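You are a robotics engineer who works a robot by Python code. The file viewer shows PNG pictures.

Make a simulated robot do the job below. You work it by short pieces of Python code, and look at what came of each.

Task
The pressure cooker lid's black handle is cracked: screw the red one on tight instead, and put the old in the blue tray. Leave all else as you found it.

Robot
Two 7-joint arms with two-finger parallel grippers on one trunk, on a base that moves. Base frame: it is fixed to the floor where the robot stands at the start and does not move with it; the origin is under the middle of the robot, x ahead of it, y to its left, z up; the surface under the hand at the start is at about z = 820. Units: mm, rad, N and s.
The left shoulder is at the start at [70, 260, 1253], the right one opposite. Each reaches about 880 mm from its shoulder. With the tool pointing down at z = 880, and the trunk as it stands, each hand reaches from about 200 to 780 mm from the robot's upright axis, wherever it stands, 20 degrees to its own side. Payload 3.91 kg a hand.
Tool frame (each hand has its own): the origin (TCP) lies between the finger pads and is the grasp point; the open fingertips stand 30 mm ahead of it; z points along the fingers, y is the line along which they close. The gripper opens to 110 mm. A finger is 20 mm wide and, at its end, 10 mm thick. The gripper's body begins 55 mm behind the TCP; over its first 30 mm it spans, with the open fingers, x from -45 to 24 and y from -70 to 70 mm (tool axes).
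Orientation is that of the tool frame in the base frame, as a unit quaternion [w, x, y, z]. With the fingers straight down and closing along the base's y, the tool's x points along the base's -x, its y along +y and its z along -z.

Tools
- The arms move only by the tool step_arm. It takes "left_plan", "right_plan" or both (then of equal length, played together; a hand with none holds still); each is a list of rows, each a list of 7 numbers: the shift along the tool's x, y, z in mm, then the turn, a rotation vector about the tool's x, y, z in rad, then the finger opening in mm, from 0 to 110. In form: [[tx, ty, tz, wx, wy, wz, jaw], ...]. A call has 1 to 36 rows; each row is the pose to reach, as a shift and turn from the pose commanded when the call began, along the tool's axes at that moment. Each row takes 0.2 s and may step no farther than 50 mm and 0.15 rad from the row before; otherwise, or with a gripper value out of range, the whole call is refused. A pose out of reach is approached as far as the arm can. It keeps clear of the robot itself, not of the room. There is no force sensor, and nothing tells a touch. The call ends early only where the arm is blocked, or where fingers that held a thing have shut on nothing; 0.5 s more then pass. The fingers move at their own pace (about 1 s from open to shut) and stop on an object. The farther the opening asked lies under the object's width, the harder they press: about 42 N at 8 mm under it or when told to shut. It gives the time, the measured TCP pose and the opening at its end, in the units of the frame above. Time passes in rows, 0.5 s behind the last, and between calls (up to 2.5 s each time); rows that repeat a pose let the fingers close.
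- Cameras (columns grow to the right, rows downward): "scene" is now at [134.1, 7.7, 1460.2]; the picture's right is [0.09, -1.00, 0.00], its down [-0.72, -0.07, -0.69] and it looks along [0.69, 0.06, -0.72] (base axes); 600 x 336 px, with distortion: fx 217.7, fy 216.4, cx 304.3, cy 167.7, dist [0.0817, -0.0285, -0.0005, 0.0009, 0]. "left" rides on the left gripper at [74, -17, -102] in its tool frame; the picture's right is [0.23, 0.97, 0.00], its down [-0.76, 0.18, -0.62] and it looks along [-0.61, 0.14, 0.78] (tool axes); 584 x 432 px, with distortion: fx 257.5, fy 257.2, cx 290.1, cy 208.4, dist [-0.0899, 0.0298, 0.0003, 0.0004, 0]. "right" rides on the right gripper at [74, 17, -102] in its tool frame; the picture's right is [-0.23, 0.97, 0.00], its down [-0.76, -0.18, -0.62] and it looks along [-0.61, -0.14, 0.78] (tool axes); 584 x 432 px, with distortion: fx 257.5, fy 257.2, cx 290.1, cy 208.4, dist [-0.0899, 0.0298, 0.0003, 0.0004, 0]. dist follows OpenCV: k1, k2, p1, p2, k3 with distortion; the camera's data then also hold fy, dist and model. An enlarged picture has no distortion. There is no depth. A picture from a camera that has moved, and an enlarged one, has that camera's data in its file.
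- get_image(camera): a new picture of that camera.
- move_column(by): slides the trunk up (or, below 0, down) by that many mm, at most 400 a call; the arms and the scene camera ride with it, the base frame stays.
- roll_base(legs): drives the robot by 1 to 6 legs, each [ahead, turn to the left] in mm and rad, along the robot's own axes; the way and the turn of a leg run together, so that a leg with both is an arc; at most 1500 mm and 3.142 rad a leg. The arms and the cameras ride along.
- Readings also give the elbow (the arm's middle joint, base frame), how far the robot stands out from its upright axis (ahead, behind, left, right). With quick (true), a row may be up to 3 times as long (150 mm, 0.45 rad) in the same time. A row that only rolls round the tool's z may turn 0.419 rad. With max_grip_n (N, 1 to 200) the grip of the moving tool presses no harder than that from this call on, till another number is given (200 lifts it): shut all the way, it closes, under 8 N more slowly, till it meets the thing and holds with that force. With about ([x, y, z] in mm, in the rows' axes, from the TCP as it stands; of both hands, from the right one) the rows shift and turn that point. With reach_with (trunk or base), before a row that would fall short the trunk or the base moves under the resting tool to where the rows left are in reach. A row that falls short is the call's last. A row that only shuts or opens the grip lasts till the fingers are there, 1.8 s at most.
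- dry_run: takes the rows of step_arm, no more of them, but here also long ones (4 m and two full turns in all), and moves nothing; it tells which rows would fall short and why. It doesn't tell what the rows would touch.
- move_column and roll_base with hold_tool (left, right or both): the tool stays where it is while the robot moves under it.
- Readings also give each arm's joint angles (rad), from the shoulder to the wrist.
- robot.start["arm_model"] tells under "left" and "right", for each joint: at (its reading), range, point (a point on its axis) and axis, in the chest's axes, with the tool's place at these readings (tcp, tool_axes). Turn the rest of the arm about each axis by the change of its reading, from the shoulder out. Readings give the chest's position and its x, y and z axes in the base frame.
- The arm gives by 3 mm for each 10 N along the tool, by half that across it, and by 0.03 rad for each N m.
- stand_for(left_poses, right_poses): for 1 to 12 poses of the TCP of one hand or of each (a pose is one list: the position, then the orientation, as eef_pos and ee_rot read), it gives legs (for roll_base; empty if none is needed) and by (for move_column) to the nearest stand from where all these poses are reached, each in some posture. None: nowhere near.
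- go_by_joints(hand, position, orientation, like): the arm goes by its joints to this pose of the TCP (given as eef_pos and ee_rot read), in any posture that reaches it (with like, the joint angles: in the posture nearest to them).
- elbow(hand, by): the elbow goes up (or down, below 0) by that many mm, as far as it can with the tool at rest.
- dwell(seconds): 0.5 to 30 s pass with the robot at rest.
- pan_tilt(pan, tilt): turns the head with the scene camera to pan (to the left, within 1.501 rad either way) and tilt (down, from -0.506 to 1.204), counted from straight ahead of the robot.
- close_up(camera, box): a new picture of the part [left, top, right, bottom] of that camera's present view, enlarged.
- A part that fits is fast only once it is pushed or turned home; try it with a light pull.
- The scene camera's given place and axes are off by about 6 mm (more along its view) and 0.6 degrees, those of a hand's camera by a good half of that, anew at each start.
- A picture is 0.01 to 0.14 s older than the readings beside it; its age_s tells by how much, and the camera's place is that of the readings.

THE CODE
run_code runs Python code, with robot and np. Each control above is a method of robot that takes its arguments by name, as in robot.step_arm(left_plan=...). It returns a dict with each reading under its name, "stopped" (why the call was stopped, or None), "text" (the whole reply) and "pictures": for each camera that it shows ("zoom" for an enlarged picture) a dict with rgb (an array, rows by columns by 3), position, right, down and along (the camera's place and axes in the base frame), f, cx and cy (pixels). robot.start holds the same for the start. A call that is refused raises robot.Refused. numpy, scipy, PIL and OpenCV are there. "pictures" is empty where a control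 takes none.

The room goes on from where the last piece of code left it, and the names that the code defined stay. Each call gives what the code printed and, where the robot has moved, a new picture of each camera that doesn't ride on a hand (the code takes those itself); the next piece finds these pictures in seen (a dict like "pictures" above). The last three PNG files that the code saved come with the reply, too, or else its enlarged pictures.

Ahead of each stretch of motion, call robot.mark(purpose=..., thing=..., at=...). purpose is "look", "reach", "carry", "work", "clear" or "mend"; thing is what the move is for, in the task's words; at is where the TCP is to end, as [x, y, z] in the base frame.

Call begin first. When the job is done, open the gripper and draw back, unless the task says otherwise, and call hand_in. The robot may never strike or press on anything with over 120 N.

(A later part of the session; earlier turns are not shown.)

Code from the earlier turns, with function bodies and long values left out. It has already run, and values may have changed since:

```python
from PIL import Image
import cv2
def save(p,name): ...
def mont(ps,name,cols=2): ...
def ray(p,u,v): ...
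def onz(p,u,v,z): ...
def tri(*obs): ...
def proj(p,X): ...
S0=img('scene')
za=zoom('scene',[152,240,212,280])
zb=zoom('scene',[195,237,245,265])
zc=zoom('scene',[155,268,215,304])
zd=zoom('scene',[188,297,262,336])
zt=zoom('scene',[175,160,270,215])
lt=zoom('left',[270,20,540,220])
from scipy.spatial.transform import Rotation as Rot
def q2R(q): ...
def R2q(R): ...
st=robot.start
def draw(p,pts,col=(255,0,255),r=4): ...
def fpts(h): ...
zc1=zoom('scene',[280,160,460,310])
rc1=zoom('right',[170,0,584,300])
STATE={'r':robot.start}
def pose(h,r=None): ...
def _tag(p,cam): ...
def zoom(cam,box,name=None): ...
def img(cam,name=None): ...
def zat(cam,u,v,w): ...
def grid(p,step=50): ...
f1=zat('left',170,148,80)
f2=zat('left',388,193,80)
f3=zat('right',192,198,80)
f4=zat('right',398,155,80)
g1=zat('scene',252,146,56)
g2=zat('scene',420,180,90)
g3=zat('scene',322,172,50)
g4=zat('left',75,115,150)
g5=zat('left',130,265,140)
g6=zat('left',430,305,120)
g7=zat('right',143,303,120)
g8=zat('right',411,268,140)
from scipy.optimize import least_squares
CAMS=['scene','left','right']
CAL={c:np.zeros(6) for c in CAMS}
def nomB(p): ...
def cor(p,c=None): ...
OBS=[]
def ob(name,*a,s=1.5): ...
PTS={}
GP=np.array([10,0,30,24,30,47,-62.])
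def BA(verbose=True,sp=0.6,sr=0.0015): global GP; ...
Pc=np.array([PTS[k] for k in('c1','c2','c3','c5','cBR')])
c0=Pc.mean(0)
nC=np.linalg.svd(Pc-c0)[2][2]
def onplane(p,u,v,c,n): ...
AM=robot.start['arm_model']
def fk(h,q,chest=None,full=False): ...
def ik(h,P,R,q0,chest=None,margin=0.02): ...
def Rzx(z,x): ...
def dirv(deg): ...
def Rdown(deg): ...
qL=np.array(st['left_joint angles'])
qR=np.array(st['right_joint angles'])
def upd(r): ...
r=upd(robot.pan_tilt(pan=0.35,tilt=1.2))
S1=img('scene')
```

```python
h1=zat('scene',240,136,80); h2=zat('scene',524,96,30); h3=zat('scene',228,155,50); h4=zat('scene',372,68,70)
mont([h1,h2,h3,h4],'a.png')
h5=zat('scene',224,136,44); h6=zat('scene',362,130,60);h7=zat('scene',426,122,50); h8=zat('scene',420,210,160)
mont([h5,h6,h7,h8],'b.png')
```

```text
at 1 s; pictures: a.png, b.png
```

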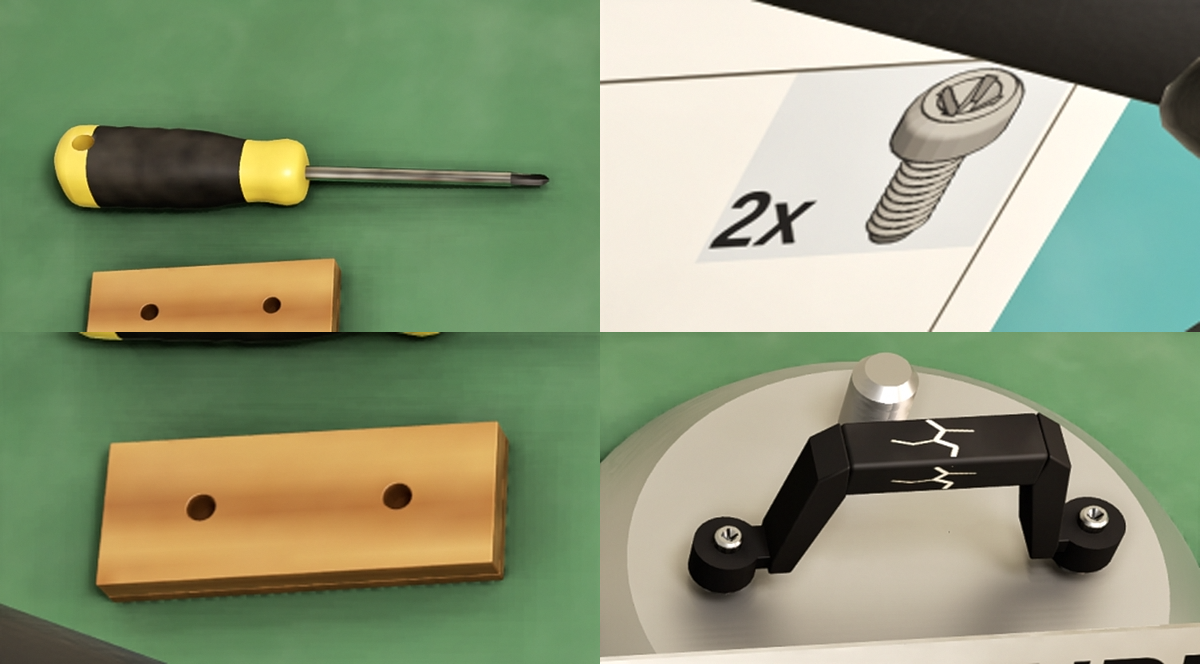

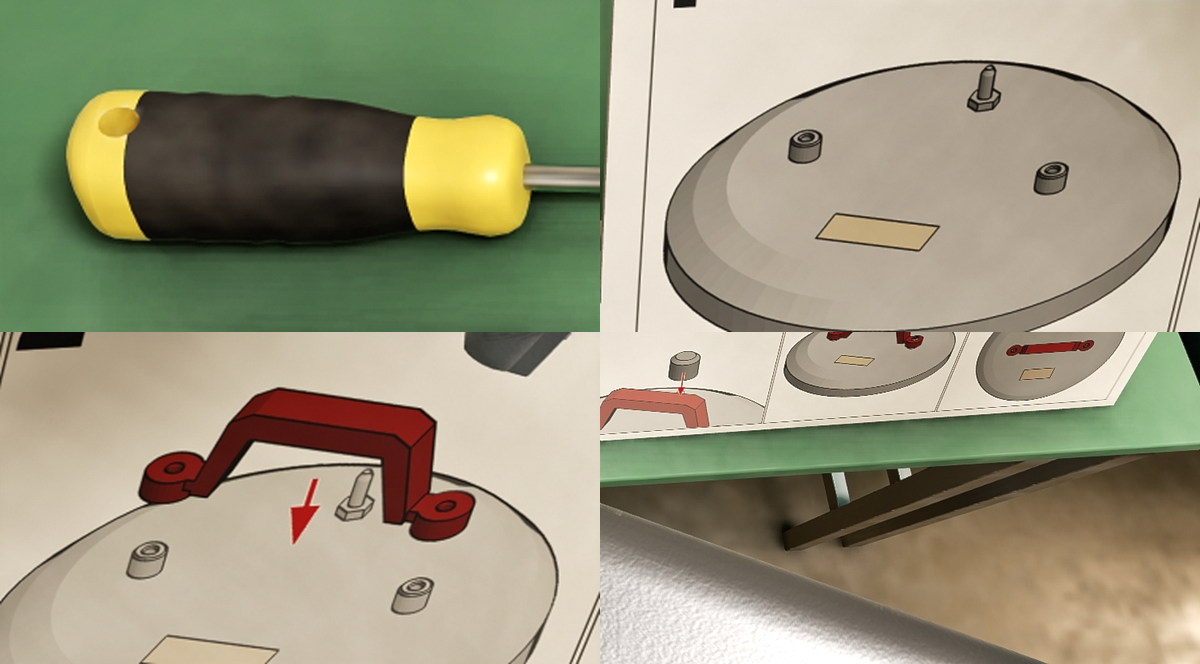

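```python
ob('s1',(h4,128,205),s=2); ob('s2',(h4,494,183),s=2); ob('crack',(h4,343,99),s=2)
BA()
TH=23.5; N=dirv(TH); Lr=dirv(TH-90); UP=np.array([0,0,1.])
def nl(X): X=np.asarray(X); return np.array([X@N,X@Lr,X[2]]).round(1)
def W(n,l,z): return n*N+l*Lr+z*UP
c=cor(S1)
for n,(u,v) in dict(FL=(155.5,50.5),Lmid=(135,139),FR=(446,37),NR=(512,195),Nmid=(325,205)).items(): print(n,nl(onz(c,u,v,823)))
print('legs',nl(onz(cor(h8),190,215,0)),nl(onz(cor(h8),248,213,0)))
for n,(p,u,v,z) in dict(butt=(h5,67,160,839),neck=(h5,524,176,839),band=(h5,405,172,850),tip=(h1,549,180,839)).items(): print(n,onz(cor(p),u,v,z))
def chest_at(n,l,hd,dz): return (W(n,l,1252.5+dz),Rot.from_euler('z',hd,degrees=True).as_matrix())
tasks=[('left',[358,331,855],108),('left',[282,350,868],113),('left',[220,205,880],121),('left',[608,333,880],102),('left',PTS['s1']+[0,0,28],113),('left',PTS['s2']+[0,0,28],113),('right',PTS['s1']+[0,0,165],0),('right',PTS['s2']+[0,0,165],0)]
import time;t0=time.time()
for n0,l0,hd,dz in [(60,250,23.5,50),(90,230,23.5,50),(90,230,23.5,120),(90,200,15,50),(90,150,5,50),(120,150,5,50),(120,150,5,120),(120,120,0,50),(140,100,-5,50),(120,200,15,80),(150,150,0,80),(150,110,-12,80)]:
    ch=chest_at(n0,l0,hd,dz); out=[]
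    for h,P,a in tasks:
        q,e=ik(h,np.array(P,float),Rdown(a),qL if h=='left' else qR*[1,1,1,1,1,1,0],ch,margin=0.08)
        out.append((e,int(nl(fk(h,q,ch,True)[2][3])[1])))
    print((n0,l0,hd,dz),out)
print(time.time()-t0)
```

```text
scene [ 4.8 -4.4  1.9] [ 0.4  -0.13  0.07]
left [3.  1.  5.2] [-0.08  0.13 -0.1 ]
right [ 0.4 -3.3 -1.7] [ 0.03 -0.1  -0.19]
grip [  9.7   0.8  29.9  23.3  25.3  46.  -64. ] cost 14.2
{'c1': [394.5, 8.1, 1007.1], 'c2': [413.1, -48.9, 995.5], 'c3': [461.7, -288.3, 904.4], 'c5': [502.9, -261.8, 982.7], 'cBR': [446.6, -369.7, 835.2], 'crack': [700.7, 1.0, 925.0], 'lab1': [641.2, 5.5, 863.6], 'lab2': [665.6, -49.5, 863.2], 's1': [672.1, 63.5, 884.7], 's2': [727.9, -64.1, 885.4], 'trFL': [646.8, 461.7, 852.8], 'trFR': [692.7, 229.6, 851.3], 'trNL': [524.3, 434.2, 854.6], 'trNR': [570.5, 204.7, 851.5]}
  big crack scene 1.3 [-1.   2.4]
FL [ 842.3 -470.9  823. ]
Lmid [ 475.6 -470.3  823. ]
FR [839.9 598.9 823. ]
NR [232.7 601.6 823. ]
Nmid [232.   92.7 823. ]
legs [260.5 558.9   0. ] [257.7 659.1   0. ]
butt [328.417 417.859 839.   ]
neck [360.668 316.389 839.   ]
band [347.77  336.693 850.   ]
tip [392.052 218.917 839.   ]
(60, 250, 23.5, 50) [(0.0, -314), (0.0, -358), (12.5, -314), (0.0, -121), (0.0, 34), (31.6, 138), (0.0, 390), (0.0, 538)]
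(90, 230, 23.5, 50) [(0.0, -336), (0.0, -380), (31.7, -323), (0.0, -171), (0.0, 19), (30.8, 118), (0.0, 414), (0.0, 553)]
(90, 230, 23.5, 120) [(0.0, -314), (0.0, -360), (0.0, -332), (0.0, -138), (0.0, 32), (38.2, 112), (0.0, 412), (0.0, 550)]
(90, 200, 15, 50) [(0.0, -353), (0.0, -398), (49.7, -327), (0.0, -198), (0.0, 2), (5.9, 150), (0.0, 387), (0.0, 527)]
(90, 150, 5, 50) [(0.0, -366), (0.0, -415), (65.1, -308), (0.0, -246), (0.0, -2), (0.0, 144), (18.9, 388), (0.0, 477)]
(120, 150, 5, 50) [(0.0, -371), (0.0, -419), (68.9, -360), (0.0, -259), (0.0, -6), (0.0, 134), (3.8, 388), (0.0, 504)]
(120, 150, 5, 120) [(0.0, -345), (0.0, -394), (0.3, -326), (0.0, -234), (0.0, 3), (0.0, 148), (6.0, 388), (0.0, 504)]
(120, 120, 0, 50) [(0.0, -368), (10.9, -420), (70.8, -382), (0.0, -268), (0.0, -6), (0.0, 128), (15.4, 388), (0.0, 474)]
(140, 100, -5, 50) [(6.7, -344), (23.4, -413), (67.0, -186), (0.0, -277), (0.0, -2), (0.0, 125), (22.5, 397), (0.0, 463)]
(120, 200, 15, 80) [(0.0, -353), (0.0, -397), (30.0, -331), (0.0, -226), (0.0, 6), (0.0, 147), (0.0, 406), (0.0, 546)]
(150, 150, 0, 80) [(0.0, -360), (0.0, -398), (38.5, -182), (0.0, -267), (0.0, 0), (0.0, 134), (18.8, 419), (0.0, 507)]
(150, 110, -12, 80) [(0.0, -334), (0.0, -357), (28.5, -131), (0.0, -248), (0.0, 7), (0.0, 137), (62.9, 443), (0.8, 444)]
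2.6047439575195312
at 1 s; pictures: none, as the robot has not moved
```

```python
ch=chest_at(115,180,10,120); print(ch[0])
def track(h,q,P0,R0_,P1,R1,ch=None,n=12,margin=0.01):
    rv=Rot.from_matrix(R1@R0_.T).as_rotvec(); worst=0
    for k in range(1,n+1):
        q,e=ik(h,P0+(P1-P0)*k/n,Rot.from_rotvec(rv*k/n).as_matrix()@R0_,q,ch,margin); worst=max(worst,e)
    return q,worst
for h,P,a in tasks:
    q,e=ik(h,np.array(P,float),Rdown(a),qL if h=='left' else qR*[1,1,1,1,1,1,0],ch,margin=0.08); print(h,np.round(P),q.round(2),e,nl(fk(h,q,ch,True)[2][3]))
qp,_=ik('left',np.array([358,331,1000.]),Rdown(108),qL,ch)
for tilt in(0,30,50):
  for yaw in(-70,-45):
    for pos in([430,20,1240],[480,60,1200]):
        Pw=ch[0]*[1,1,0]+ch[1]@pos; zl=dirv(yaw+10)
        t=np.radians(tilt); zL=zl*np.cos(t)-UP*np.sin(t); a=-UP*np.cos(t)-zl*np.sin(t)
        RL=Rzx(zL,-a)
        q,e=track('left',qp,np.array([358,331,1000.]),Rdown(108),Pw-15*zL,RL,ch)
        RR=Rzx(a,RL[:,1]); 
        q2,e2=ik('right',Pw-53*a,RR,qR*[1,1,1,1,1,1,0],ch)
        print(tilt,yaw,pos,'L',q.round(2),e,'R',q2.round(2),e2,RR[:,0].round(1),'tip',nl(Pw+115*a))
```

```text
[ 177.237 -119.215 1372.5  ]
left [358 331 855] [ 1.19  1.12 -2.29  2.07 -0.61 -0.59  0.84] 0.0 [ 479.9 -340.6 1284.9]
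left [282 350 868] [ 1.1   1.33 -2.32  2.16 -0.46 -0.65  0.69] 0.0 [ 414.9 -388.4 1303.8]
left [220 205 880] [ 0.41  1.05 -1.7   2.43 -0.97 -1.21  1.38] 0.0 [ 396.9 -340.7 1172.6]
left [608 333 880] [ 1.27  0.74 -1.91  1.44 -1.01 -0.15  0.72] 0.0 [ 572.3 -219.2 1274.1]
left [672.  63. 913.] [ 1.4   0.13 -2.04  1.37 -1.06 -0.07  1.49] 0.0 [ 609.4    9.  1294.9]
left [728. -64. 913.] [ 1.28 -0.29 -1.9   0.66 -1.21  0.02  1.23] 0.0 [ 538.8  155.4 1263.1]
right [ 672.   63. 1050.] [ 1.62 -0.32 -1.94  1.06 -1.25  0.23  0.01] 0.0 [ 496.8  388.  1378.6]
right [ 728.  -64. 1050.] [ 1.57  0.05 -1.79  1.31 -1.36  0.05 -0.12] 0.0 [ 494.   525.3 1364.5]
0 -70 [430, 20, 1240] L [ 0.7   0.74 -0.95  2.37 -0.29 -0.27 -2.03] 89.0 R [ 2.09 -0.02 -1.6   1.72 -1.45  0.51  2.98] 1.1 [-0.9 -0.5  0. ] tip [ 537.8  260.9 1125. ]
0 -70 [480, 60, 1200] L [ 0.51  0.71 -0.67  2.16 -0.48 -0.01 -2.13] 62.3 R [ 2.01 -0.16 -1.7   1.42 -1.44  0.46  2.8 ] 0.0 [-0.9 -0.5  0. ] tip [ 595.7  233.7 1085. ]
0 -45 [430, 20, 1240] L [ 1.95 -0.12 -2.49  2.5  -0.94 -2.    0.3 ] 97.8 R [ 2.09 -0.02 -1.6   1.72 -1.45  0.51  2.55] 0.0 [-0.6 -0.8  0. ] tip [ 537.8  260.9 1125. ]
0 -45 [480, 60, 1200] L [ 1.76  0.12 -2.36  2.44 -1.46 -2.    0.52] 72.7 R [ 2.01 -0.16 -1.7   1.41 -1.45  0.46  2.36] 0.0 [-0.6 -0.8  0. ] tip [ 595.7  233.7 1085. ]
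30 -70 [430, 20, 1240] L [ 2.02  0.61 -2.2   2.41 -0.07 -0.4  -1.33] 87.0 R [ 1.7   0.32 -1.22  1.87 -1.39  0.4   2.92] 0.0 [-0.9 -0.5 -0. ] tip [ 531.3  203.8 1140.4]
30 -70 [480, 60, 1200] L [ 1.8   0.77 -2.06  2.25 -0.16 -0.21 -1.53] 57.7 R [ 1.62  0.18 -1.24  1.57 -1.45  0.29  2.7 ] 0.0 [-0.9 -0.5 -0. ] tip [ 589.2  176.6 1100.4]
30 -45 [430, 20, 1240] L [ 2.28  0.18 -2.46  2.5   0.   -0.94 -0.72] 97.2 R [ 1.79  0.21 -1.38  1.6  -1.45  0.64  2.33] 0.0 [-0.6 -0.8  0. ] tip [ 507.7  211.9 1140.4]
30 -45 [480, 60, 1200] L [ 1.97  0.54 -2.31  2.44 -0.05 -0.87 -1.14] 68.8 R [ 1.77  0.04 -1.51  1.25 -1.44  0.64  2.09] 0.0 [-0.6 -0.8  0. ] tip [ 565.7  184.7 1100.4]
50 -70 [430, 20, 1240] L [ 2.37  0.31 -2.38  2.32 -0.15 -0.15 -0.95] 68.0 R [ 1.36  0.42 -0.9   1.89 -1.38  0.38  2.78] 0.0 [-0.9 -0.5  0. ] tip [ 527.8  173.4 1166.1]
50 -70 [480, 60, 1200] L [ 2.09  0.54 -2.18  2.19 -0.4  -0.08 -1.19] 43.2 R [ 1.34  0.29 -0.97  1.59 -1.4   0.31  2.55] 0.0 [-0.9 -0.5  0. ] tip [ 585.8  146.2 1126.1]
50 -45 [430, 20, 1240] L [ 2.56  0.01 -2.47  2.43 -0.16 -0.44 -0.32] 70.2 R [ 1.6   0.28 -1.26  1.48 -1.45  0.77  2.17] 0.0 [-0.6 -0.8 -0. ] tip [ 491.8  185.8 1166.1]
50 -45 [480, 60, 1200] L [ 2.26  0.31 -2.35  2.33 -0.4  -0.44 -0.59] 46.9 R [ 1.65  0.09 -1.49  1.08 -1.44  0.87  1.89] 0.0 [-0.6 -0.8 -0. ] tip [ 549.7  158.6 1126.1]
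at 1 s; pictures: none, as the robot has not moved
```

```python
CMD={}
def sync(hs=('left','right')):
    for h in hs:
        P,R=pose(h); CMD[h]=[P,R,CMD[h][2] if h in CMD else 110.]
def dense(h,wps,v,w):
    pts=[tuple(CMD[h])]
    for wp in wps:
        P=pts[-1][0] if wp[0] is None else np.array(wp[0],float); R=pts[-1][1] if wp[1] is None else wp[1]; j=pts[-1][2] if len(wp)<3 or wp[2] is None else wp[2]
        pts.append((P,R,j))
    Ps=[pts[0][0]];Rs=[pts[0][1]];Js=[pts[0][2]]
    for (P0,R0_,j0),(P1,R1,j1) in zip(pts,pts[1:]):
        rv=Rot.from_matrix(R1@R0_.T).as_rotvec(); n=max(1,int(np.ceil(10*max(np.linalg.norm(P1-P0)/v,np.linalg.norm(rv)/w))))
        for k in range(1,n+1): Ps.append(P0+(P1-P0)*k/n);Rs.append(Rot.from_rotvec(rv*k/n).as_matrix()@R0_);Js.append(j0+(j1-j0)*k/n)
    return np.array(Ps),np.array(Rs),np.array(Js)
def path(h,wps,v=44,w=0.135,blend=20):
    Ps,Rs,Js=dense(h,wps,v,w); n=len(Ps); out=[]
    tot=n-1+blend; rows=int(np.ceil(tot/10))
    for k in range(1,rows+1):
        e=int(round(tot*k/rows)); idx=np.clip(np.arange(e-blend,e+1),0,n-1)
        U,_,Vt=np.linalg.svd(Rs[idx].mean(0)); out.append((Ps[idx].mean(0),U@Vt,float(Js[idx].mean())))
    return out
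def torows(h,seq,base=None):
    P0,R0_,_=base or CMD[h]
    return [[float(x) for x in list(R0_.T@(P-P0))+list(Rot.from_matrix(R0_.T@R).as_rotvec())+[min(110,max(0,j))]] for P,R,j in seq]
def rep(hs=('left','right')):
    r=STATE['r']
    for h in hs:
        P,R=pose(h); print(h,'t',r['time'],P.round(1),'dP',(P-CMD[h][0]).round(1),'dR',Rot.from_matrix(R@CMD[h][1].T).as_rotvec().round(3),'w',r[h+'_width'],'q',np.round(r[h+'_joint angles'],2),'elb',nl(r[h+'_elbow']).round())
def play(left=None,right=None,dry=False,quiet=False,**kw):
    seqs={h:list(s) for h,s in(('left',left),('right',right)) if s}
    n=max(len(s) for s in seqs.values())
    for s in seqs.values(): s+= [s[-1]]*(n-len(s))
    if dry:
        idx=sorted(set(np.linspace(0,n-1,min(n,36)).round().astype(int)))
        print(n,'rows:',robot.dry_run(**{h+'_plan':torows(h,[s[i] for i in idx]) for h,s in seqs.items()})['text']); return
    for a in range(0,n,36):
        r=upd(robot.step_arm(**{h+'_plan':torows(h,s[a:a+36]) for h,s in seqs.items()},**kw))
        for h,s in seqs.items(): CMD[h]=list(s[a:a+36][-1])
        if r['stopped']: print(r['text']); break
    if not quiet: rep(list(seqs))
    return r
robot.mark(purpose='reach',thing='screwdriver',at=[470,260,1160])
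r=upd(robot.move_column(by=120)); sync(); rep()
pl=path('left',[([470,260,1160],Rdown(130),70)]); pr=path('right',[([430,-184,1265],Rdown(20),70)])
play(pl,pr,dry=True)
```

```text
left t 3.3 [ 611.   205.6 1157.3] dP [0. 0. 0.] dR [0. 0. 0.] w 110.0 q [ 1.78  0.34 -1.82  1.29 -1.46  0.24  2.51] elb [ 536. -159. 1438.]
right t 3.3 [ 416.8 -184.7 1264.1] dP [0. 0. 0.] dR [0. 0. 0.] w 110.2 q [ 2.06  0.52 -1.64  2.21 -1.46  0.45 -3.01] elb [ 171.  535. 1533.]
23 rows: every row is in reach
at 3 s; pictures: scene
```

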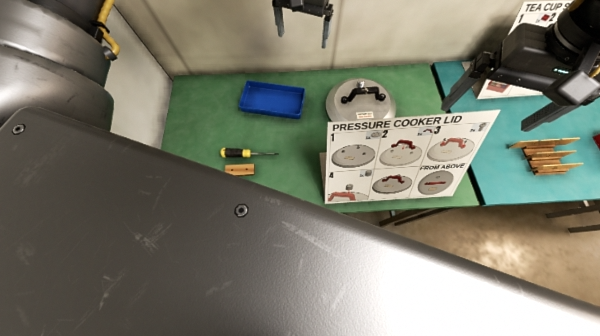

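```python
pl=path('left',[([490,230,1160],Rdown(130),70)],v=12,w=0.05); pr=path('right',[([430,-184,1265],Rdown(20),70)])
r=play(pl,pr); print(r['stands out'])
L1=img('left');R1=img('right'); mont([L1,R1],'a.png')
```

```text
left t 8.3 [ 490.9  231.5 1160.5] dP [0.9 1.5 0.5] dR [-0.001 -0.002 -0.001] w 71.0 q [ 1.99  0.55 -2.03  1.98 -1.21  0.23  2.09] elb [ 523. -244. 1494.]
right t 8.3 [ 429.6 -183.6 1265. ] dP [-0.4  0.4  0. ] dR [-0.001  0.004 -0.001] w 71.1 q [ 2.23  0.48 -1.9   2.16 -1.24  0.48 -0.26] elb [ 158.  515. 1577.]
[548.0, 284.0, 510.0, 482.0]
at 8 s; pictures: scene, a.png
```

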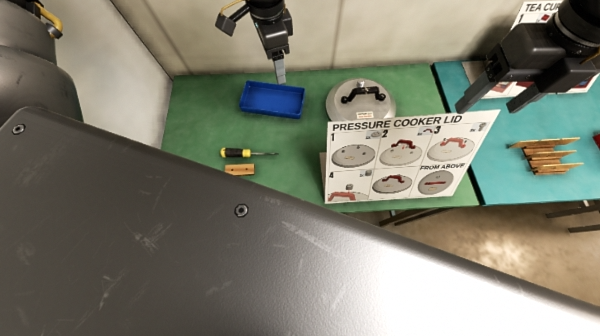

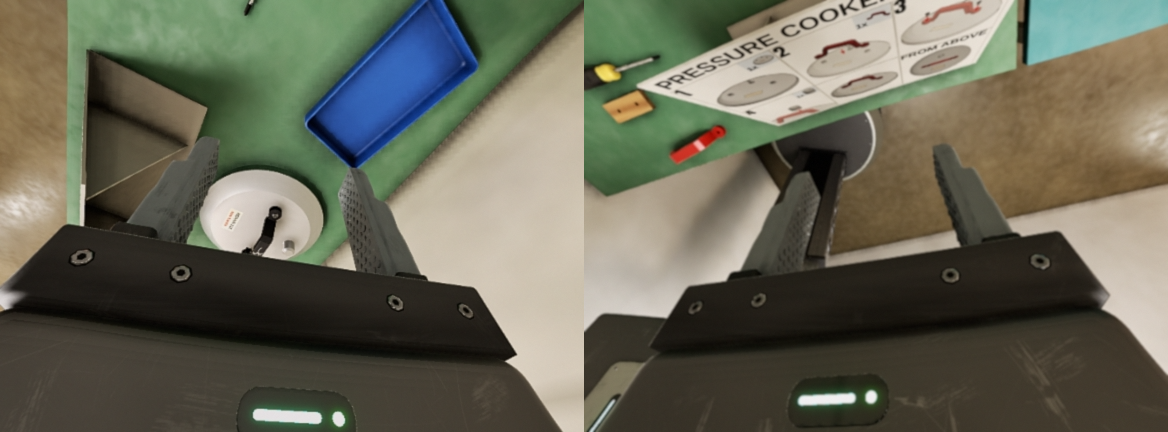

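```python
k1=zat('right',235,170,150); k2=zat('right',60,95,120); k3=zat('left',268,215,100); k4=zat('right',115,145,80)
pts=[[x,y,z] for x,y in((0,0),(100,0),(-100,0),(0,-284),(-284,0),(0,-100),(0,100)) for z in(250,)]
mont([draw(cor(k1),pts),k2,k3,k4],'a.png')
for z in(150,200,250,300,350): print(z,[onz(cor(R1),u,v,z).round() for u,v in((291,135),(275,168),(192,143),(212,152),(247,151),(262,155))])
```

```text
150 [array([   6., -237.,  150.]), array([-190., -174.,  150.]), array([-92., 261., 150.]), array([-132.,  161.,  150.]), array([-107.,  -22.,  150.]), array([-121., -100.,  150.])]
200 [array([  27., -234.,  200.]), array([-161., -174.,  200.]), array([-67., 243., 200.]), array([-106.,  147.,  200.]), array([-81., -28., 200.]), array([ -95., -103.,  200.])]
250 [array([  47., -232.,  250.]), array([-133., -174.,  250.]), array([-43., 225., 250.]), array([-80., 133., 250.]), array([-56., -34., 250.]), array([ -69., -106.,  250.])]
300 [array([  68., -229.,  300.]), array([-104., -174.,  300.]), array([-18., 207., 300.]), array([-53., 119., 300.]), array([-31., -41., 300.]), array([ -43., -109.,  300.])]
350 [array([  89., -227.,  350.]), array([ -75., -174.,  350.]), array([  7., 189., 350.]), array([-27., 105., 350.]), array([ -5., -47., 350.]), array([ -17., -113.,  350.])]
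at 8 s; pictures: a.png
```

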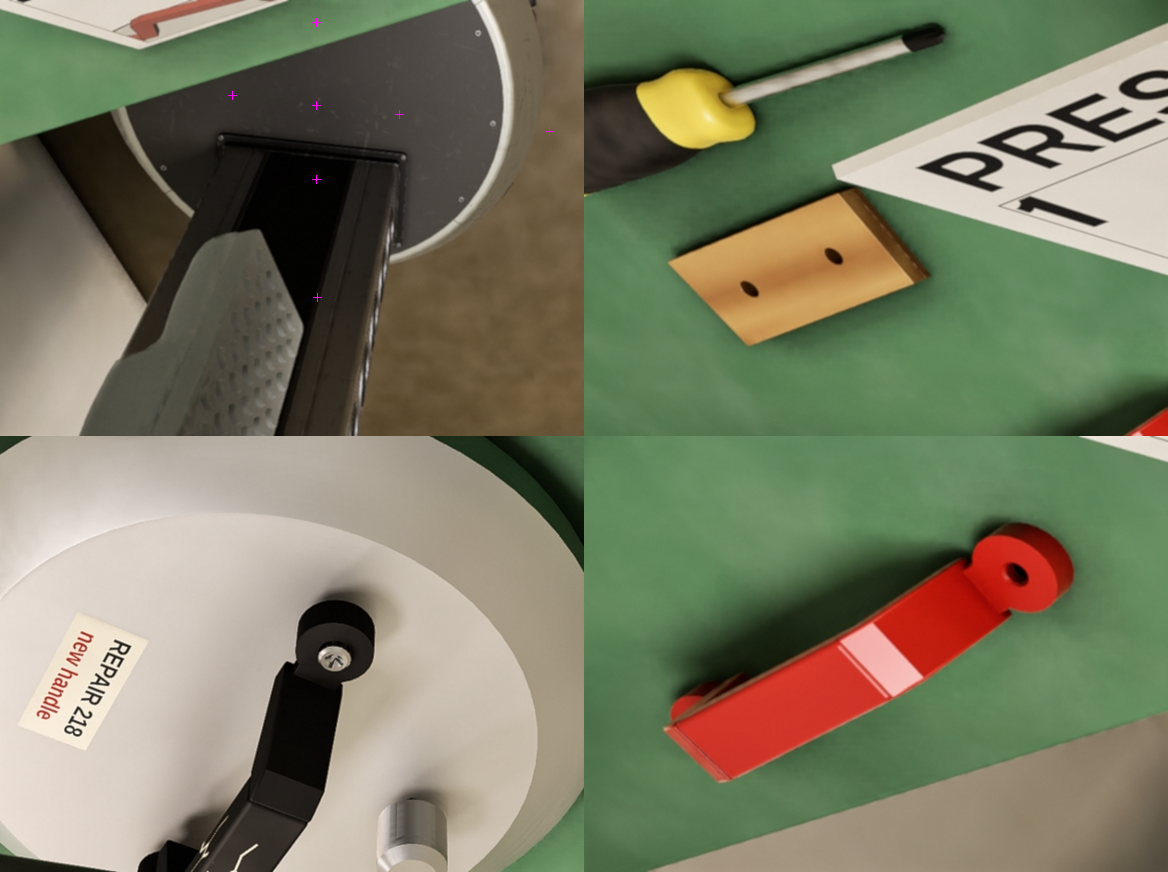

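```python
ob('tip',(k2,360,33),(h1,549,180),(zb,510,146),s=2.5); ob('h1',(k2,166,289),(h3,201,175),(zc,202,191)); ob('h2',(k2,250,256),(h3,397,164),(zc,388,132))
ob('neck',(k2,144,99),(h5,524,176),(za,446,150),s=3)
ob('s1',(k3,334,224),s=2); ob('lab1',(k3,149,204)); ob('lab2',(k3,85,314)); ob('redR',(k4,432,138),(zd,515,113))
BA()
tgt=W(120,185,0); d=tgt[:2]-[1.5,0]; a=float(np.arctan2(d[1],d[0])); legs=[[0,a],[float(np.linalg.norm(d)),0],[0,float(np.radians(11)-a)]]; print(legs)
robot.mark(purpose='reach',thing='screwdriver',at=[621,198,1160])
r=upd(robot.roll_base(legs=legs)); print(r['text']); sync()
```

```text
scene [ 4.9 -4.8  1.8] [ 0.38 -0.16  0.11]
left [3.  0.9 5.2] [ 0.03  0.15 -0.1 ]
right [ 0.5 -3.1 -1.6] [ 0.04 -0.04 -0.2 ]
grip [  9.7   0.8  29.9  23.2  25.2  46.  -64.1] cost 16.1
{'c1': [394.4, 8.1, 1007.3], 'c2': [413.0, -48.8, 995.6], 'c3': [461.8, -288.4, 903.9], 'c5': [503.0, -261.8, 982.5], 'cBR': [446.8, -369.9, 834.4], 'crack': [700.5, 1.0, 925.1], 'h1': [284.2, 354.4, 828.2], 'h2': [304.2, 308.5, 827.9], 'lab1': [640.8, 5.7, 863.8], 'lab2': [665.2, -49.4, 863.4], 'neck': [365.8, 322.6, 827.3], 'redR': [256.3, 144.6, 828.3], 's1': [671.8, 63.5, 885.0], 's2': [727.3, -64.0, 885.7], 'tip': [400.5, 225.6, 821.7], 'trFL': [646.6, 461.6, 853.0], 'trFR': [692.1, 229.5, 851.9], 'trNL': [524.1, 434.2, 854.9], 'trNR': [570.2, 204.7, 851.9]}
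  big crack left 0.0 [-0.7  2. ]
  big crack scene 1.3 [-1.1  2.5]
[[0, -0.5889982307535572], [219.26194982250763, 0], [0, 0.7809844484729334]]
time: 14.0
left_eef_pos: [622.3, 189.6, 1161.2]
left_ee_rot: [0.002, 0.338, 0.941, -0.001]
left_width: 71.0
left_joint angles: [1.988, 0.55, -2.032, 1.979, -1.215, 0.23, 2.086]
left_elbow: [479.5, 371.1, 1496.2]
right_eef_pos: [640.7, -230.7, 1266.1]
right_ee_rot: [-0.001, 0.965, 0.262, 0.0]
right_width: 71.1
right_joint angles: [2.227, 0.485, -1.901, 2.161, -1.239, 0.475, -0.26]
right_elbow: [604.0, -469.1, 1577.1]
trunk travel left (down, up): [-882.0, 58.0]
robot x, y, heading: [179.1, -127.7, 0.184]
stands out: [548.0, 284.0, 509.0, 484.0]
chest position: [183.8, -128.2, 1374.2]
chest axes: [[0.9829, 0.1842, -0.0003], [-0.1842, 0.9829, 0.0009], [0.0005, -0.0008, 1.0]]
head pan, tilt: [0.349, 1.201]
at 14 s; pictures: scene
```

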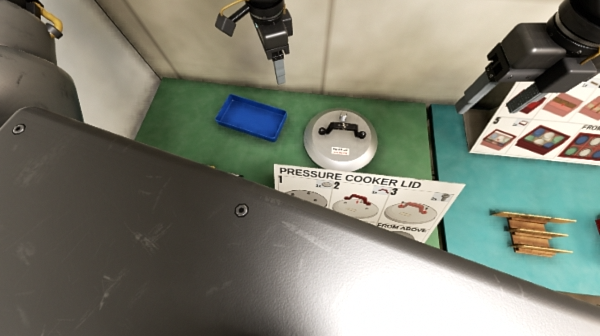

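```python
def zX(cam,X,w,full=None):
    full=full or img(cam); u=proj(cor(full),X); return zat(cam,u[0],u[1],w)
L2=img('left'); R2=img('right')
m1=zX('left',PTS['s1']+[0,-30,0],130,L2); m2=zX('scene',(PTS['s1']+PTS['s2'])/2+[-15,-6,0],72); m3=zX('left',[610,330,850],300,L2)
robot.mark(purpose='reach',thing='screwdriver',at=[362,335,848])
upd(robot.pan_tilt(pan=0.25,tilt=0.8))
pl=path('left',[([362,335,960],Rdown(108),60)])
play(pl,dry=True)
r=play(pl)
L3=img('left'); mont([m1,m2,m3,R2],'a.png'); m4=zat('left',290,110,300); mont([L3,m4],'b.png')
```

```text
11 rows: every row is in reach
left t 17.9 [362.7 334.6 957.1] dP [ 0.7 -0.4 -2.9] dR [-0.002  0.001 -0.   ] w 62.0 q [ 1.41  1.31 -2.14  2.33 -1.02 -0.51  1.01] elb [ 438. -372. 1336.]
at 18 s; pictures: scene, a.png, b.png
```

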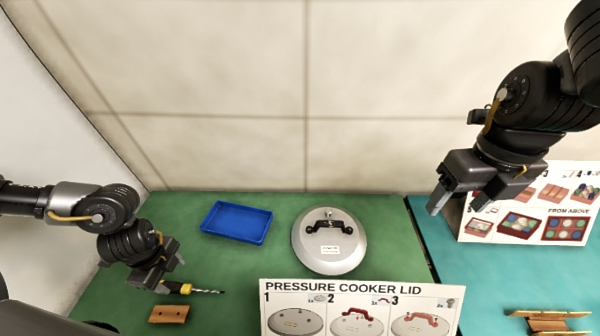

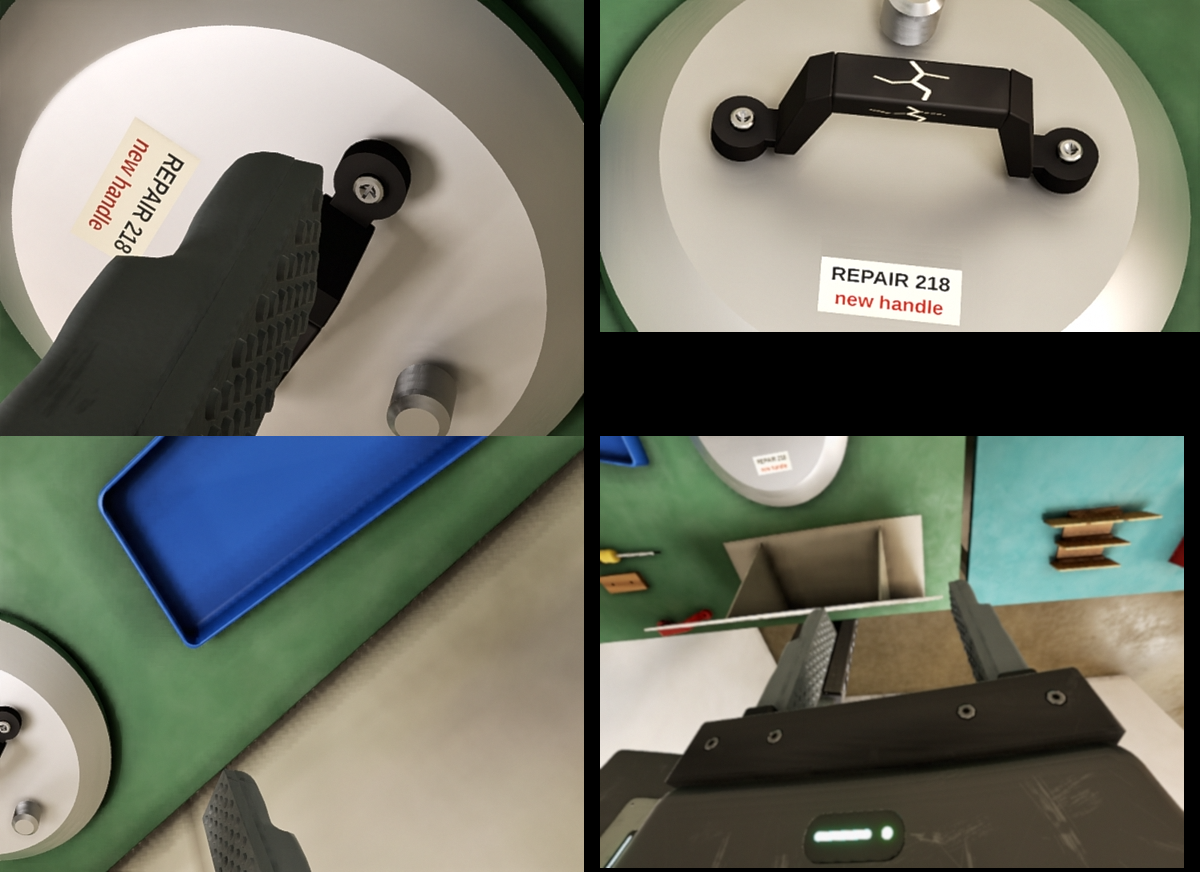

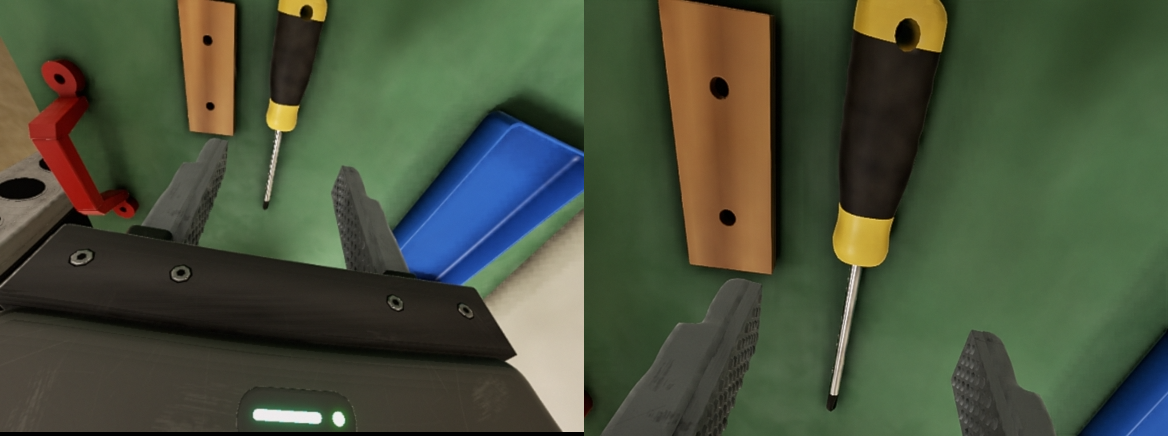

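```python
n1=zat('left',275,155,170); n2=zat('left',208,75,190); n3=zat('left',62,85,110); n4=zat('left',115,200,90)
mont([n1,n2,n3,n4],'a.png')
S3=img('scene'); n5=zat('scene',190,302,90); n6=zat('scene',330,235,76); n7=zat('right',40,135,110); n8=zat('right',172,30,70)
mont([n5,n6,n7,n8],'b.png')
```

```text
at 18 s; pictures: a.png, b.png
```

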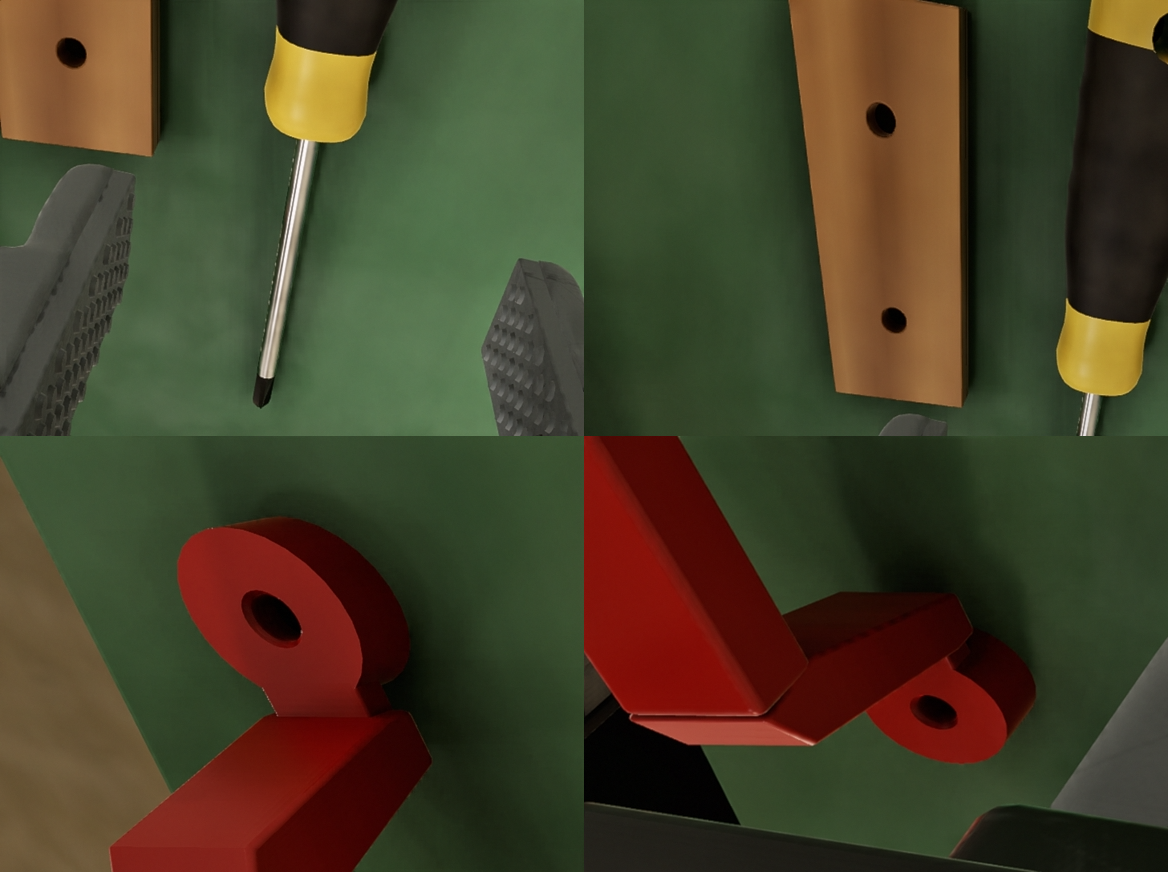

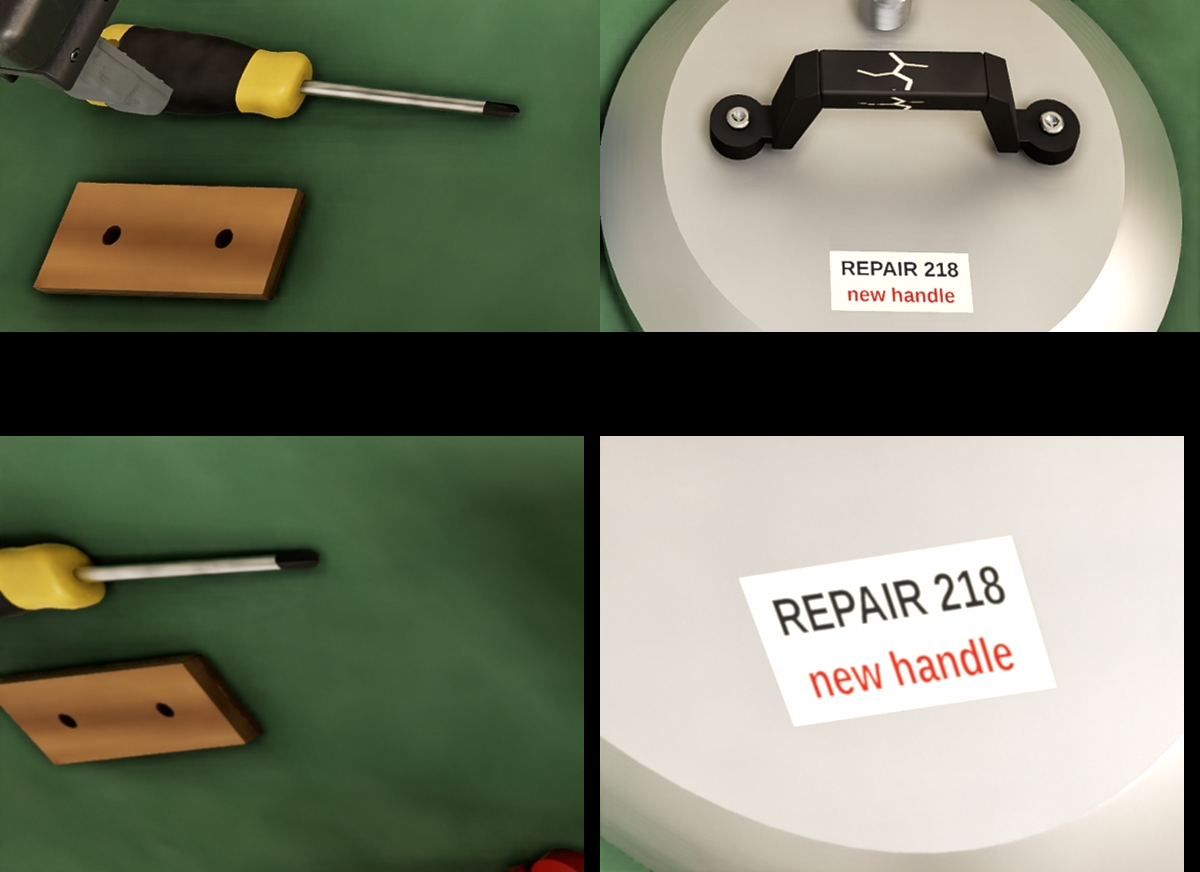

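```python
ob('tip',(n1,261,407),(n5,520,111),(n7,320,121),s=2.5); ob('neck',(n5,304,88),(n7,80,139),s=3)
ob('h1',(n2,297,119),(n5,111,235),(n7,68,284)); ob('h2',(n2,310,320),(n1,71,52),(n5,224,238),(n7,165,274))
ob('redR',(n4,349,276),s=2)
ob('bFR',(n1,151,156),(n5,298,188),(h3,498,90),(k2,256,192),s=2); ob('bNR',(n2,252,391),(n5,266,294),(h3,495,232),(k2,327,284),(n7,246,307),s=2)
ob('s1',(m1,368,191),(m2,142,117),(n6,138,116),s=2); ob('s2',(m2,470,149),(n6,452,121),s=2)
ob('lab1',(m1,201,156),(m2,222,257),(n6,230,251),(n8,139,142)); ob('lab2',(m2,362,270),(n6,368,253),(n8,412,99))
ob('lab3',(m1,136,118),(m2,218,310),(n6,231,309),(n8,194,290),(k3,78,177)); ob('lab4',(m2,360,325),(n6,373,312),(n8,457,252),(k3,17,287))
ob('crack',(m2,318,76),(n6,299,66),s=3)
OFF=np.zeros(6)
def projv(pos,B,f,fy,cx,cy,dist,X):
    c=np.einsum('nij,ni->nj',B,X-pos); x,y=c[:,0]/c[:,2],c[:,1]/c[:,2]
    k1,k2,p1,p2,k3=dist.T;r2=x*x+y*y;s=1+k1*r2+k2*r2*r2
    return np.stack([cx+f*(x*s+2*p1*x*y+p2*(r2+2*x*x)),cy+fy*(y*s+p1*(r2+2*y*y)+2*p2*x*y)],1)
TPTS={}
def BA(verbose=True,sp=0.8,sr=0.0015,show=None):
    global GP,OFF
    names=sorted({o[3] for o in OBS if isinstance(o[3],str)})
    tn=sorted({o[3] for o in OBS if not isinstance(o[3],str) and o[3][0]=='T'})
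    keys=sorted({(o[0]['cam'],o[0]['t']) for o in OBS})
    X0=[PTS[n] if n in PTS else tri(*[(cor(o[0]),o[1],o[2]) for o in OBS if o[3]==n])[0] for n in names]
    x0=np.concatenate([CAL[c] for c in CAMS]+[GP,OFF]+X0+[TPTS[n] for n in tn]+[np.zeros(6*len(keys))]); n1_=31+3*len(names); n0=n1_+3*len(tn)
    ps=[o[0] for o in OBS]; pos=np.array([p['position'] for p in ps],float); B=np.array([nomB(p) for p in ps])
    I=[np.array([p.get(k,p['f']) for p in ps],float) for k in('f','fy','cx','cy')]; D=np.array([p['dist'] if p.get('dist') is not None else np.zeros(5) for p in ps],float)
    uv=np.array([o[1:3] for o in OBS],float); sg=np.array([o[4] for o in OBS],float)[:,None]
    ci=np.array([CAMS.index(p['cam']) for p in ps]); ki=np.array([keys.index((p['cam'],p['t'])) for p in ps])
    si=[i for i,o in enumerate(OBS) if isinstance(o[3],str)]; sn=[names.index(OBS[i][3]) for i in si]; old=[i for i in si if ps[i]['t']<10]; ti=[i for i in range(len(OBS)) if i not in si]
    def res(x,det=False):
        g=x[18:25]; X=np.zeros((len(OBS),3)); X[si]=x[31:n1_].reshape(-1,3)[sn]
        c0=np.array([500,100,850.]); X[old]=Rot.from_rotvec(x[28:31]).apply(X[old]-c0)+c0+x[25:28]
        for i in ti:
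            n=OBS[i][3]; P,R=ps[i]['tools'][n[1]]
            X[i]=P+R@(np.array([n[2]*g[0],n[3]*((n[4] if len(n)>4 else 110)/2+g[1]),g[2]]) if n[0]=='F' else np.array([g[3],n[3]*g[4+n[2]],g[6]]) if n[0]=='B' else x[n1_+3*tn.index(n):][:3])
        c=x[:18].reshape(3,6)[ci]+x[n0:].reshape(-1,6)[ki]
        r=(projv(pos+np.einsum('nij,nj->ni',B,c[:,:3]),B@Rot.from_rotvec(c[:,3:]).as_matrix(),*I,D,X)-uv)/sg
        if det: return r
        return np.concatenate([r.ravel(),x[:18]/[6,6,10,.01,.01,.01,3.5,3.5,6,.006,.006,.006,3.5,3.5,6,.006,.006,.006],(g[:3]-[10,0,30])/[1,.5,.7],x[25:31]/[6,6,1,.001,.001,.01],(x[n0:].reshape(-1,6)/[sp,sp,sp,sr,sr,sr]).ravel()])
    s=least_squares(res,x0,x_scale='jac',loss='soft_l1',f_scale=2,max_nfev=25); x=s.x
    for i,c in enumerate(CAMS): CAL[c]=x[6*i:6*i+6].copy()
    GP=x[18:25].copy(); OFF=x[25:31].copy()
    for i,n in enumerate(names): PTS[n]=x[31+3*i:34+3*i].copy()
    for i,n in enumerate(tn): TPTS[n]=x[n1_+3*i:n1_+3+3*i].copy()
    if verbose:
        for c in CAMS: print(c,CAL[c][:3].round(1),np.degrees(CAL[c][3:]).round(2))
        print('grip',GP.round(1),'off',OFF,'cost',round(s.cost,1),len(OBS))
        print({n:PTS[n].round(1).tolist() for n in (show or names)},{n:TPTS[n].round(1).tolist() for n in tn})
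        for o,e in zip(OBS,res(x,True)):
            if np.abs(e).max()>2.5: print('  big',o[3],o[0]['cam'],o[0]['t'],e.round(1))
BA()
print('block bottom corner', [ (z,proj(cor(n1),[*PTS['bFR'][:2],z]).round(), proj(cor(n7),[*PTS['bNR'][:2],z]).round()) for z in(812,815,818,821)])
print('redL',onz(cor(n3),272,182,PTS['redR'][2]))
```

```text
scene [ 5.6 -4.5  2.2] [ 0.44 -0.22  0.06]
left [3.3 0.5 5.3] [-0.02  0.16 -0.12]
right [ 0.6 -2.9 -1.3] [-0.05 -0.05 -0.21]
grip [  9.7   0.7  29.8  23.2  25.2  46.  -64. ] off [ 0.048 -0.369 -0.103 -0.    -0.    -0.001] cost 28.6 120
{'bFR': [331.6, 291.8, 830.6], 'bNR': [295.2, 275.7, 830.6], 'c1': [394.7, 8.2, 1007.4], 'c2': [413.4, -48.7, 995.7], 'c3': [462.7, -288.0, 904.1], 'c5': [504.5, -261.9, 981.5], 'cBR': [447.5, -368.9, 835.6], 'crack': [700.9, 2.0, 925.6], 'h1': [283.2, 352.6, 831.1], 'h2': [303.3, 306.8, 831.2], 'lab1': [640.7, 6.5, 864.2], 'lab2': [665.4, -48.4, 863.9], 'lab3': [617.2, -4.1, 864.7], 'lab4': [641.4, -58.9, 863.8], 'neck': [364.4, 320.8, 830.7], 'redR': [255.9, 143.7, 830.9], 's1': [671.8, 64.4, 885.4], 's2': [729.3, -63.3, 884.6], 'tip': [399.7, 224.7, 823.9], 'trFL': [646.4, 462.8, 852.6], 'trFR': [691.8, 230.2, 852.5], 'trNL': [523.8, 434.8, 854.7], 'trNR': [570.2, 205.2, 852.1]} {}
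  big crack left 0.0 [-0.6  2.8]
block bottom corner [(812, array([164., 130.]), array([279., 291.])), (815, array([163., 133.]), array([274., 294.])), (818, array([161., 137.]), array([269., 296.])), (821, array([159., 142.]), array([265., 299.]))]
redL [183.795 264.062 830.901]
at 18 s; pictures: none, as the robot has not moved
```

```python
def plane(p,a,b):
    o,d1=ray(cor(p),*a);_,d2=ray(cor(p),*b);n=np.cross(d1,d2);n/=np.linalg.norm(n);return n,n@o
def fitline(pl,near):
    A=np.array([p[0] for p in pl]);b=np.array([p[1] for p in pl]);d=np.linalg.svd(A)[2][-1]
    X=np.linalg.lstsq(np.vstack([A,d]),np.append(b,d@near),rcond=None)[0]; return X,d,(A@X-b).round(1),(A@d).round(4)
X,d,e1,e2=fitline([plane(n1,(308,145),(265,376)),plane(n5,(310,89),(484,107)),plane(n7,(90,138),(275,126)),plane(k2,(155,96),(320,44)),plane(h1,(310,173),(510,180))],PTS['neck'])
if d[1]>0:d=-d
print(X,d,e1,e2,np.degrees(np.arctan2(d[1],d[0])),np.degrees(np.arcsin(d[2])))
def online(p,u,v,X,d):
    o,r=ray(cor(p),u,v); t=np.linalg.lstsq(np.array([d,-r]).T,o-X,rcond=None)[0]; return round(t[0],1),round(float(np.linalg.norm(X+t[0]*d-o-t[1]*r)),1)
for a in[(h5,67,160),(h5,524,176),(h5,150,91),(h5,150,241),(h5,290,97),(h5,290,243),(h5,415,117),(h5,415,231),(h5,495,117),(h5,495,236),(h1,549,180),(n1,261,407),(n5,520,111),(n7,320,121),(n1,265,377),(n5,484,107),(n1,265,100),(n1,367,108)]: print(a[1:],online(*a,X,d))
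SD0=(X.copy(),d.copy())
n,b=plane(n1,(308,145),(265,376)); print('left cam plane',n,n@X-b)
# wall
c=cor(S3); o,dd=ray(c,148,191); o2,d2=ray(c,20,32); print(nl(onz(c,150,192,820)), dd[:2]/np.linalg.norm(dd[:2]), d2[:2]/np.linalg.norm(d2[:2]))
o3,d3=ray(cor(S0),20,160); 
t=np.linalg.solve(np.array([d2[:2],-d3[:2]]).T,(o3-o2)[:2]); print('corner',nl(o2+t[0]*d2))
w1=zat('scene',140,195,80); w2=zat('scene',75,285,100); mont([w1,w2],'a.png')
```

```text
[364.67  321.026 829.532] [ 0.342 -0.937 -0.063] [-0.2 -0.6  0.1  0.4  0.3] [-0.006  0.011 -0.002  0.002 -0.006] -69.94102763954983 -3.640240728686152
(67, 160) (np.float64(-105.1), 1.2)
(524, 176) (np.float64(-0.3), 0.5)
(150, 91) (np.float64(-85.6), 17.6)
(150, 241) (np.float64(-86.5), 17.0)
(290, 97) (np.float64(-53.7), 17.2)
(290, 243) (np.float64(-54.4), 16.6)
(415, 117) (np.float64(-25.2), 13.5)
(415, 231) (np.float64(-25.6), 13.0)
(495, 117) (np.float64(-6.8), 14.0)
(495, 236) (np.float64(-7.1), 13.6)
(549, 180) (np.float64(102.8), 0.3)
(261, 407) (np.float64(104.4), 0.2)
(520, 111) (np.float64(102.6), 0.4)
(320, 121) (np.float64(102.1), 0.8)
(265, 377) (np.float64(90.5), 0.6)
(484, 107) (np.float64(85.5), 0.4)
(265, 100) (np.float64(-4.6), 13.4)
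(367, 108) (np.float64(-8.2), 13.3)
left cam plane [-0.941 -0.335 -0.038] -0.17868538216731622
[ 840.3 -479.4  820. ] [0.288 0.958] [0.292 0.956]
corner [1218.4 -921.2 1325. ]
at 18 s; pictures: a.png
```

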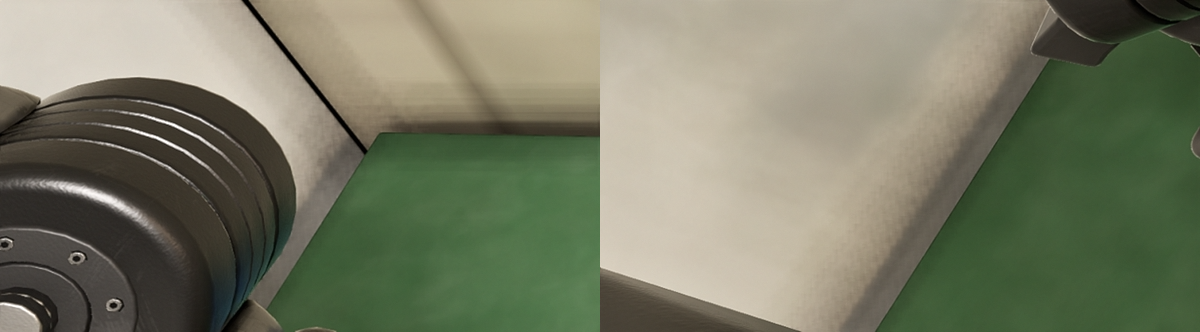

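```python
def circ(c,r,n=24): return [np.array(c)+[r*np.cos(a),r*np.sin(a),0] for a in np.linspace(0,2*np.pi,n,endpoint=False)]
def drawm(p,sets,r=1):
    q=cor(p); cols=[(255,0,255),(0,255,255),(255,255,0),(0,255,0)]
    im=np.ascontiguousarray(np.asarray(p['rgb']).astype(np.uint8)).copy()
    for s,c in zip(sets,cols*3):
        for X_ in s:
            u=proj(q,X_); cv2.circle(im,(int(round(u[0])),int(round(u[1]))),r,c,-1)
    return im
rL=onz(cor(n3),272,182,830.9); rR=PTS['redR']
mont([drawm(n3,[circ(rL,13),circ([*rL[:2],816],13),circ([*rL[:2],820],13)]),drawm(n4,[circ(rR,13),circ([*rR[:2],816],13),circ([*rR[:2],820],13)]),drawm(k4,[circ(rR,13),circ([*rR[:2],816],13),circ([*rR[:2],820],13)]),drawm(f1,[circ(PTS['s1'],5),circ(PTS['s1']-[0,0,4.5],13),circ(PTS['s1']-[0,0,19],13)])],'a.png')
o2,d2=ray(cor(w1),367,152); o3,d3=ray(cor(S1),112.5,0)
for n_ in(850,870,900): 
    print(nl(o2+d2*(n_-o2@N)/(d2@N)),nl(o3+d3*(n_-o3@N)/(d3@N)))
```

```text
[ 850.  -494.6  798.4] [ 850.  -492.1  988.2]
[ 870.  -518.2  772. ] [ 870.  -506.2  976.2]
[ 900.  -553.5  732.5] [ 900.  -527.3  958.3]
at 18 s; pictures: a.png
```

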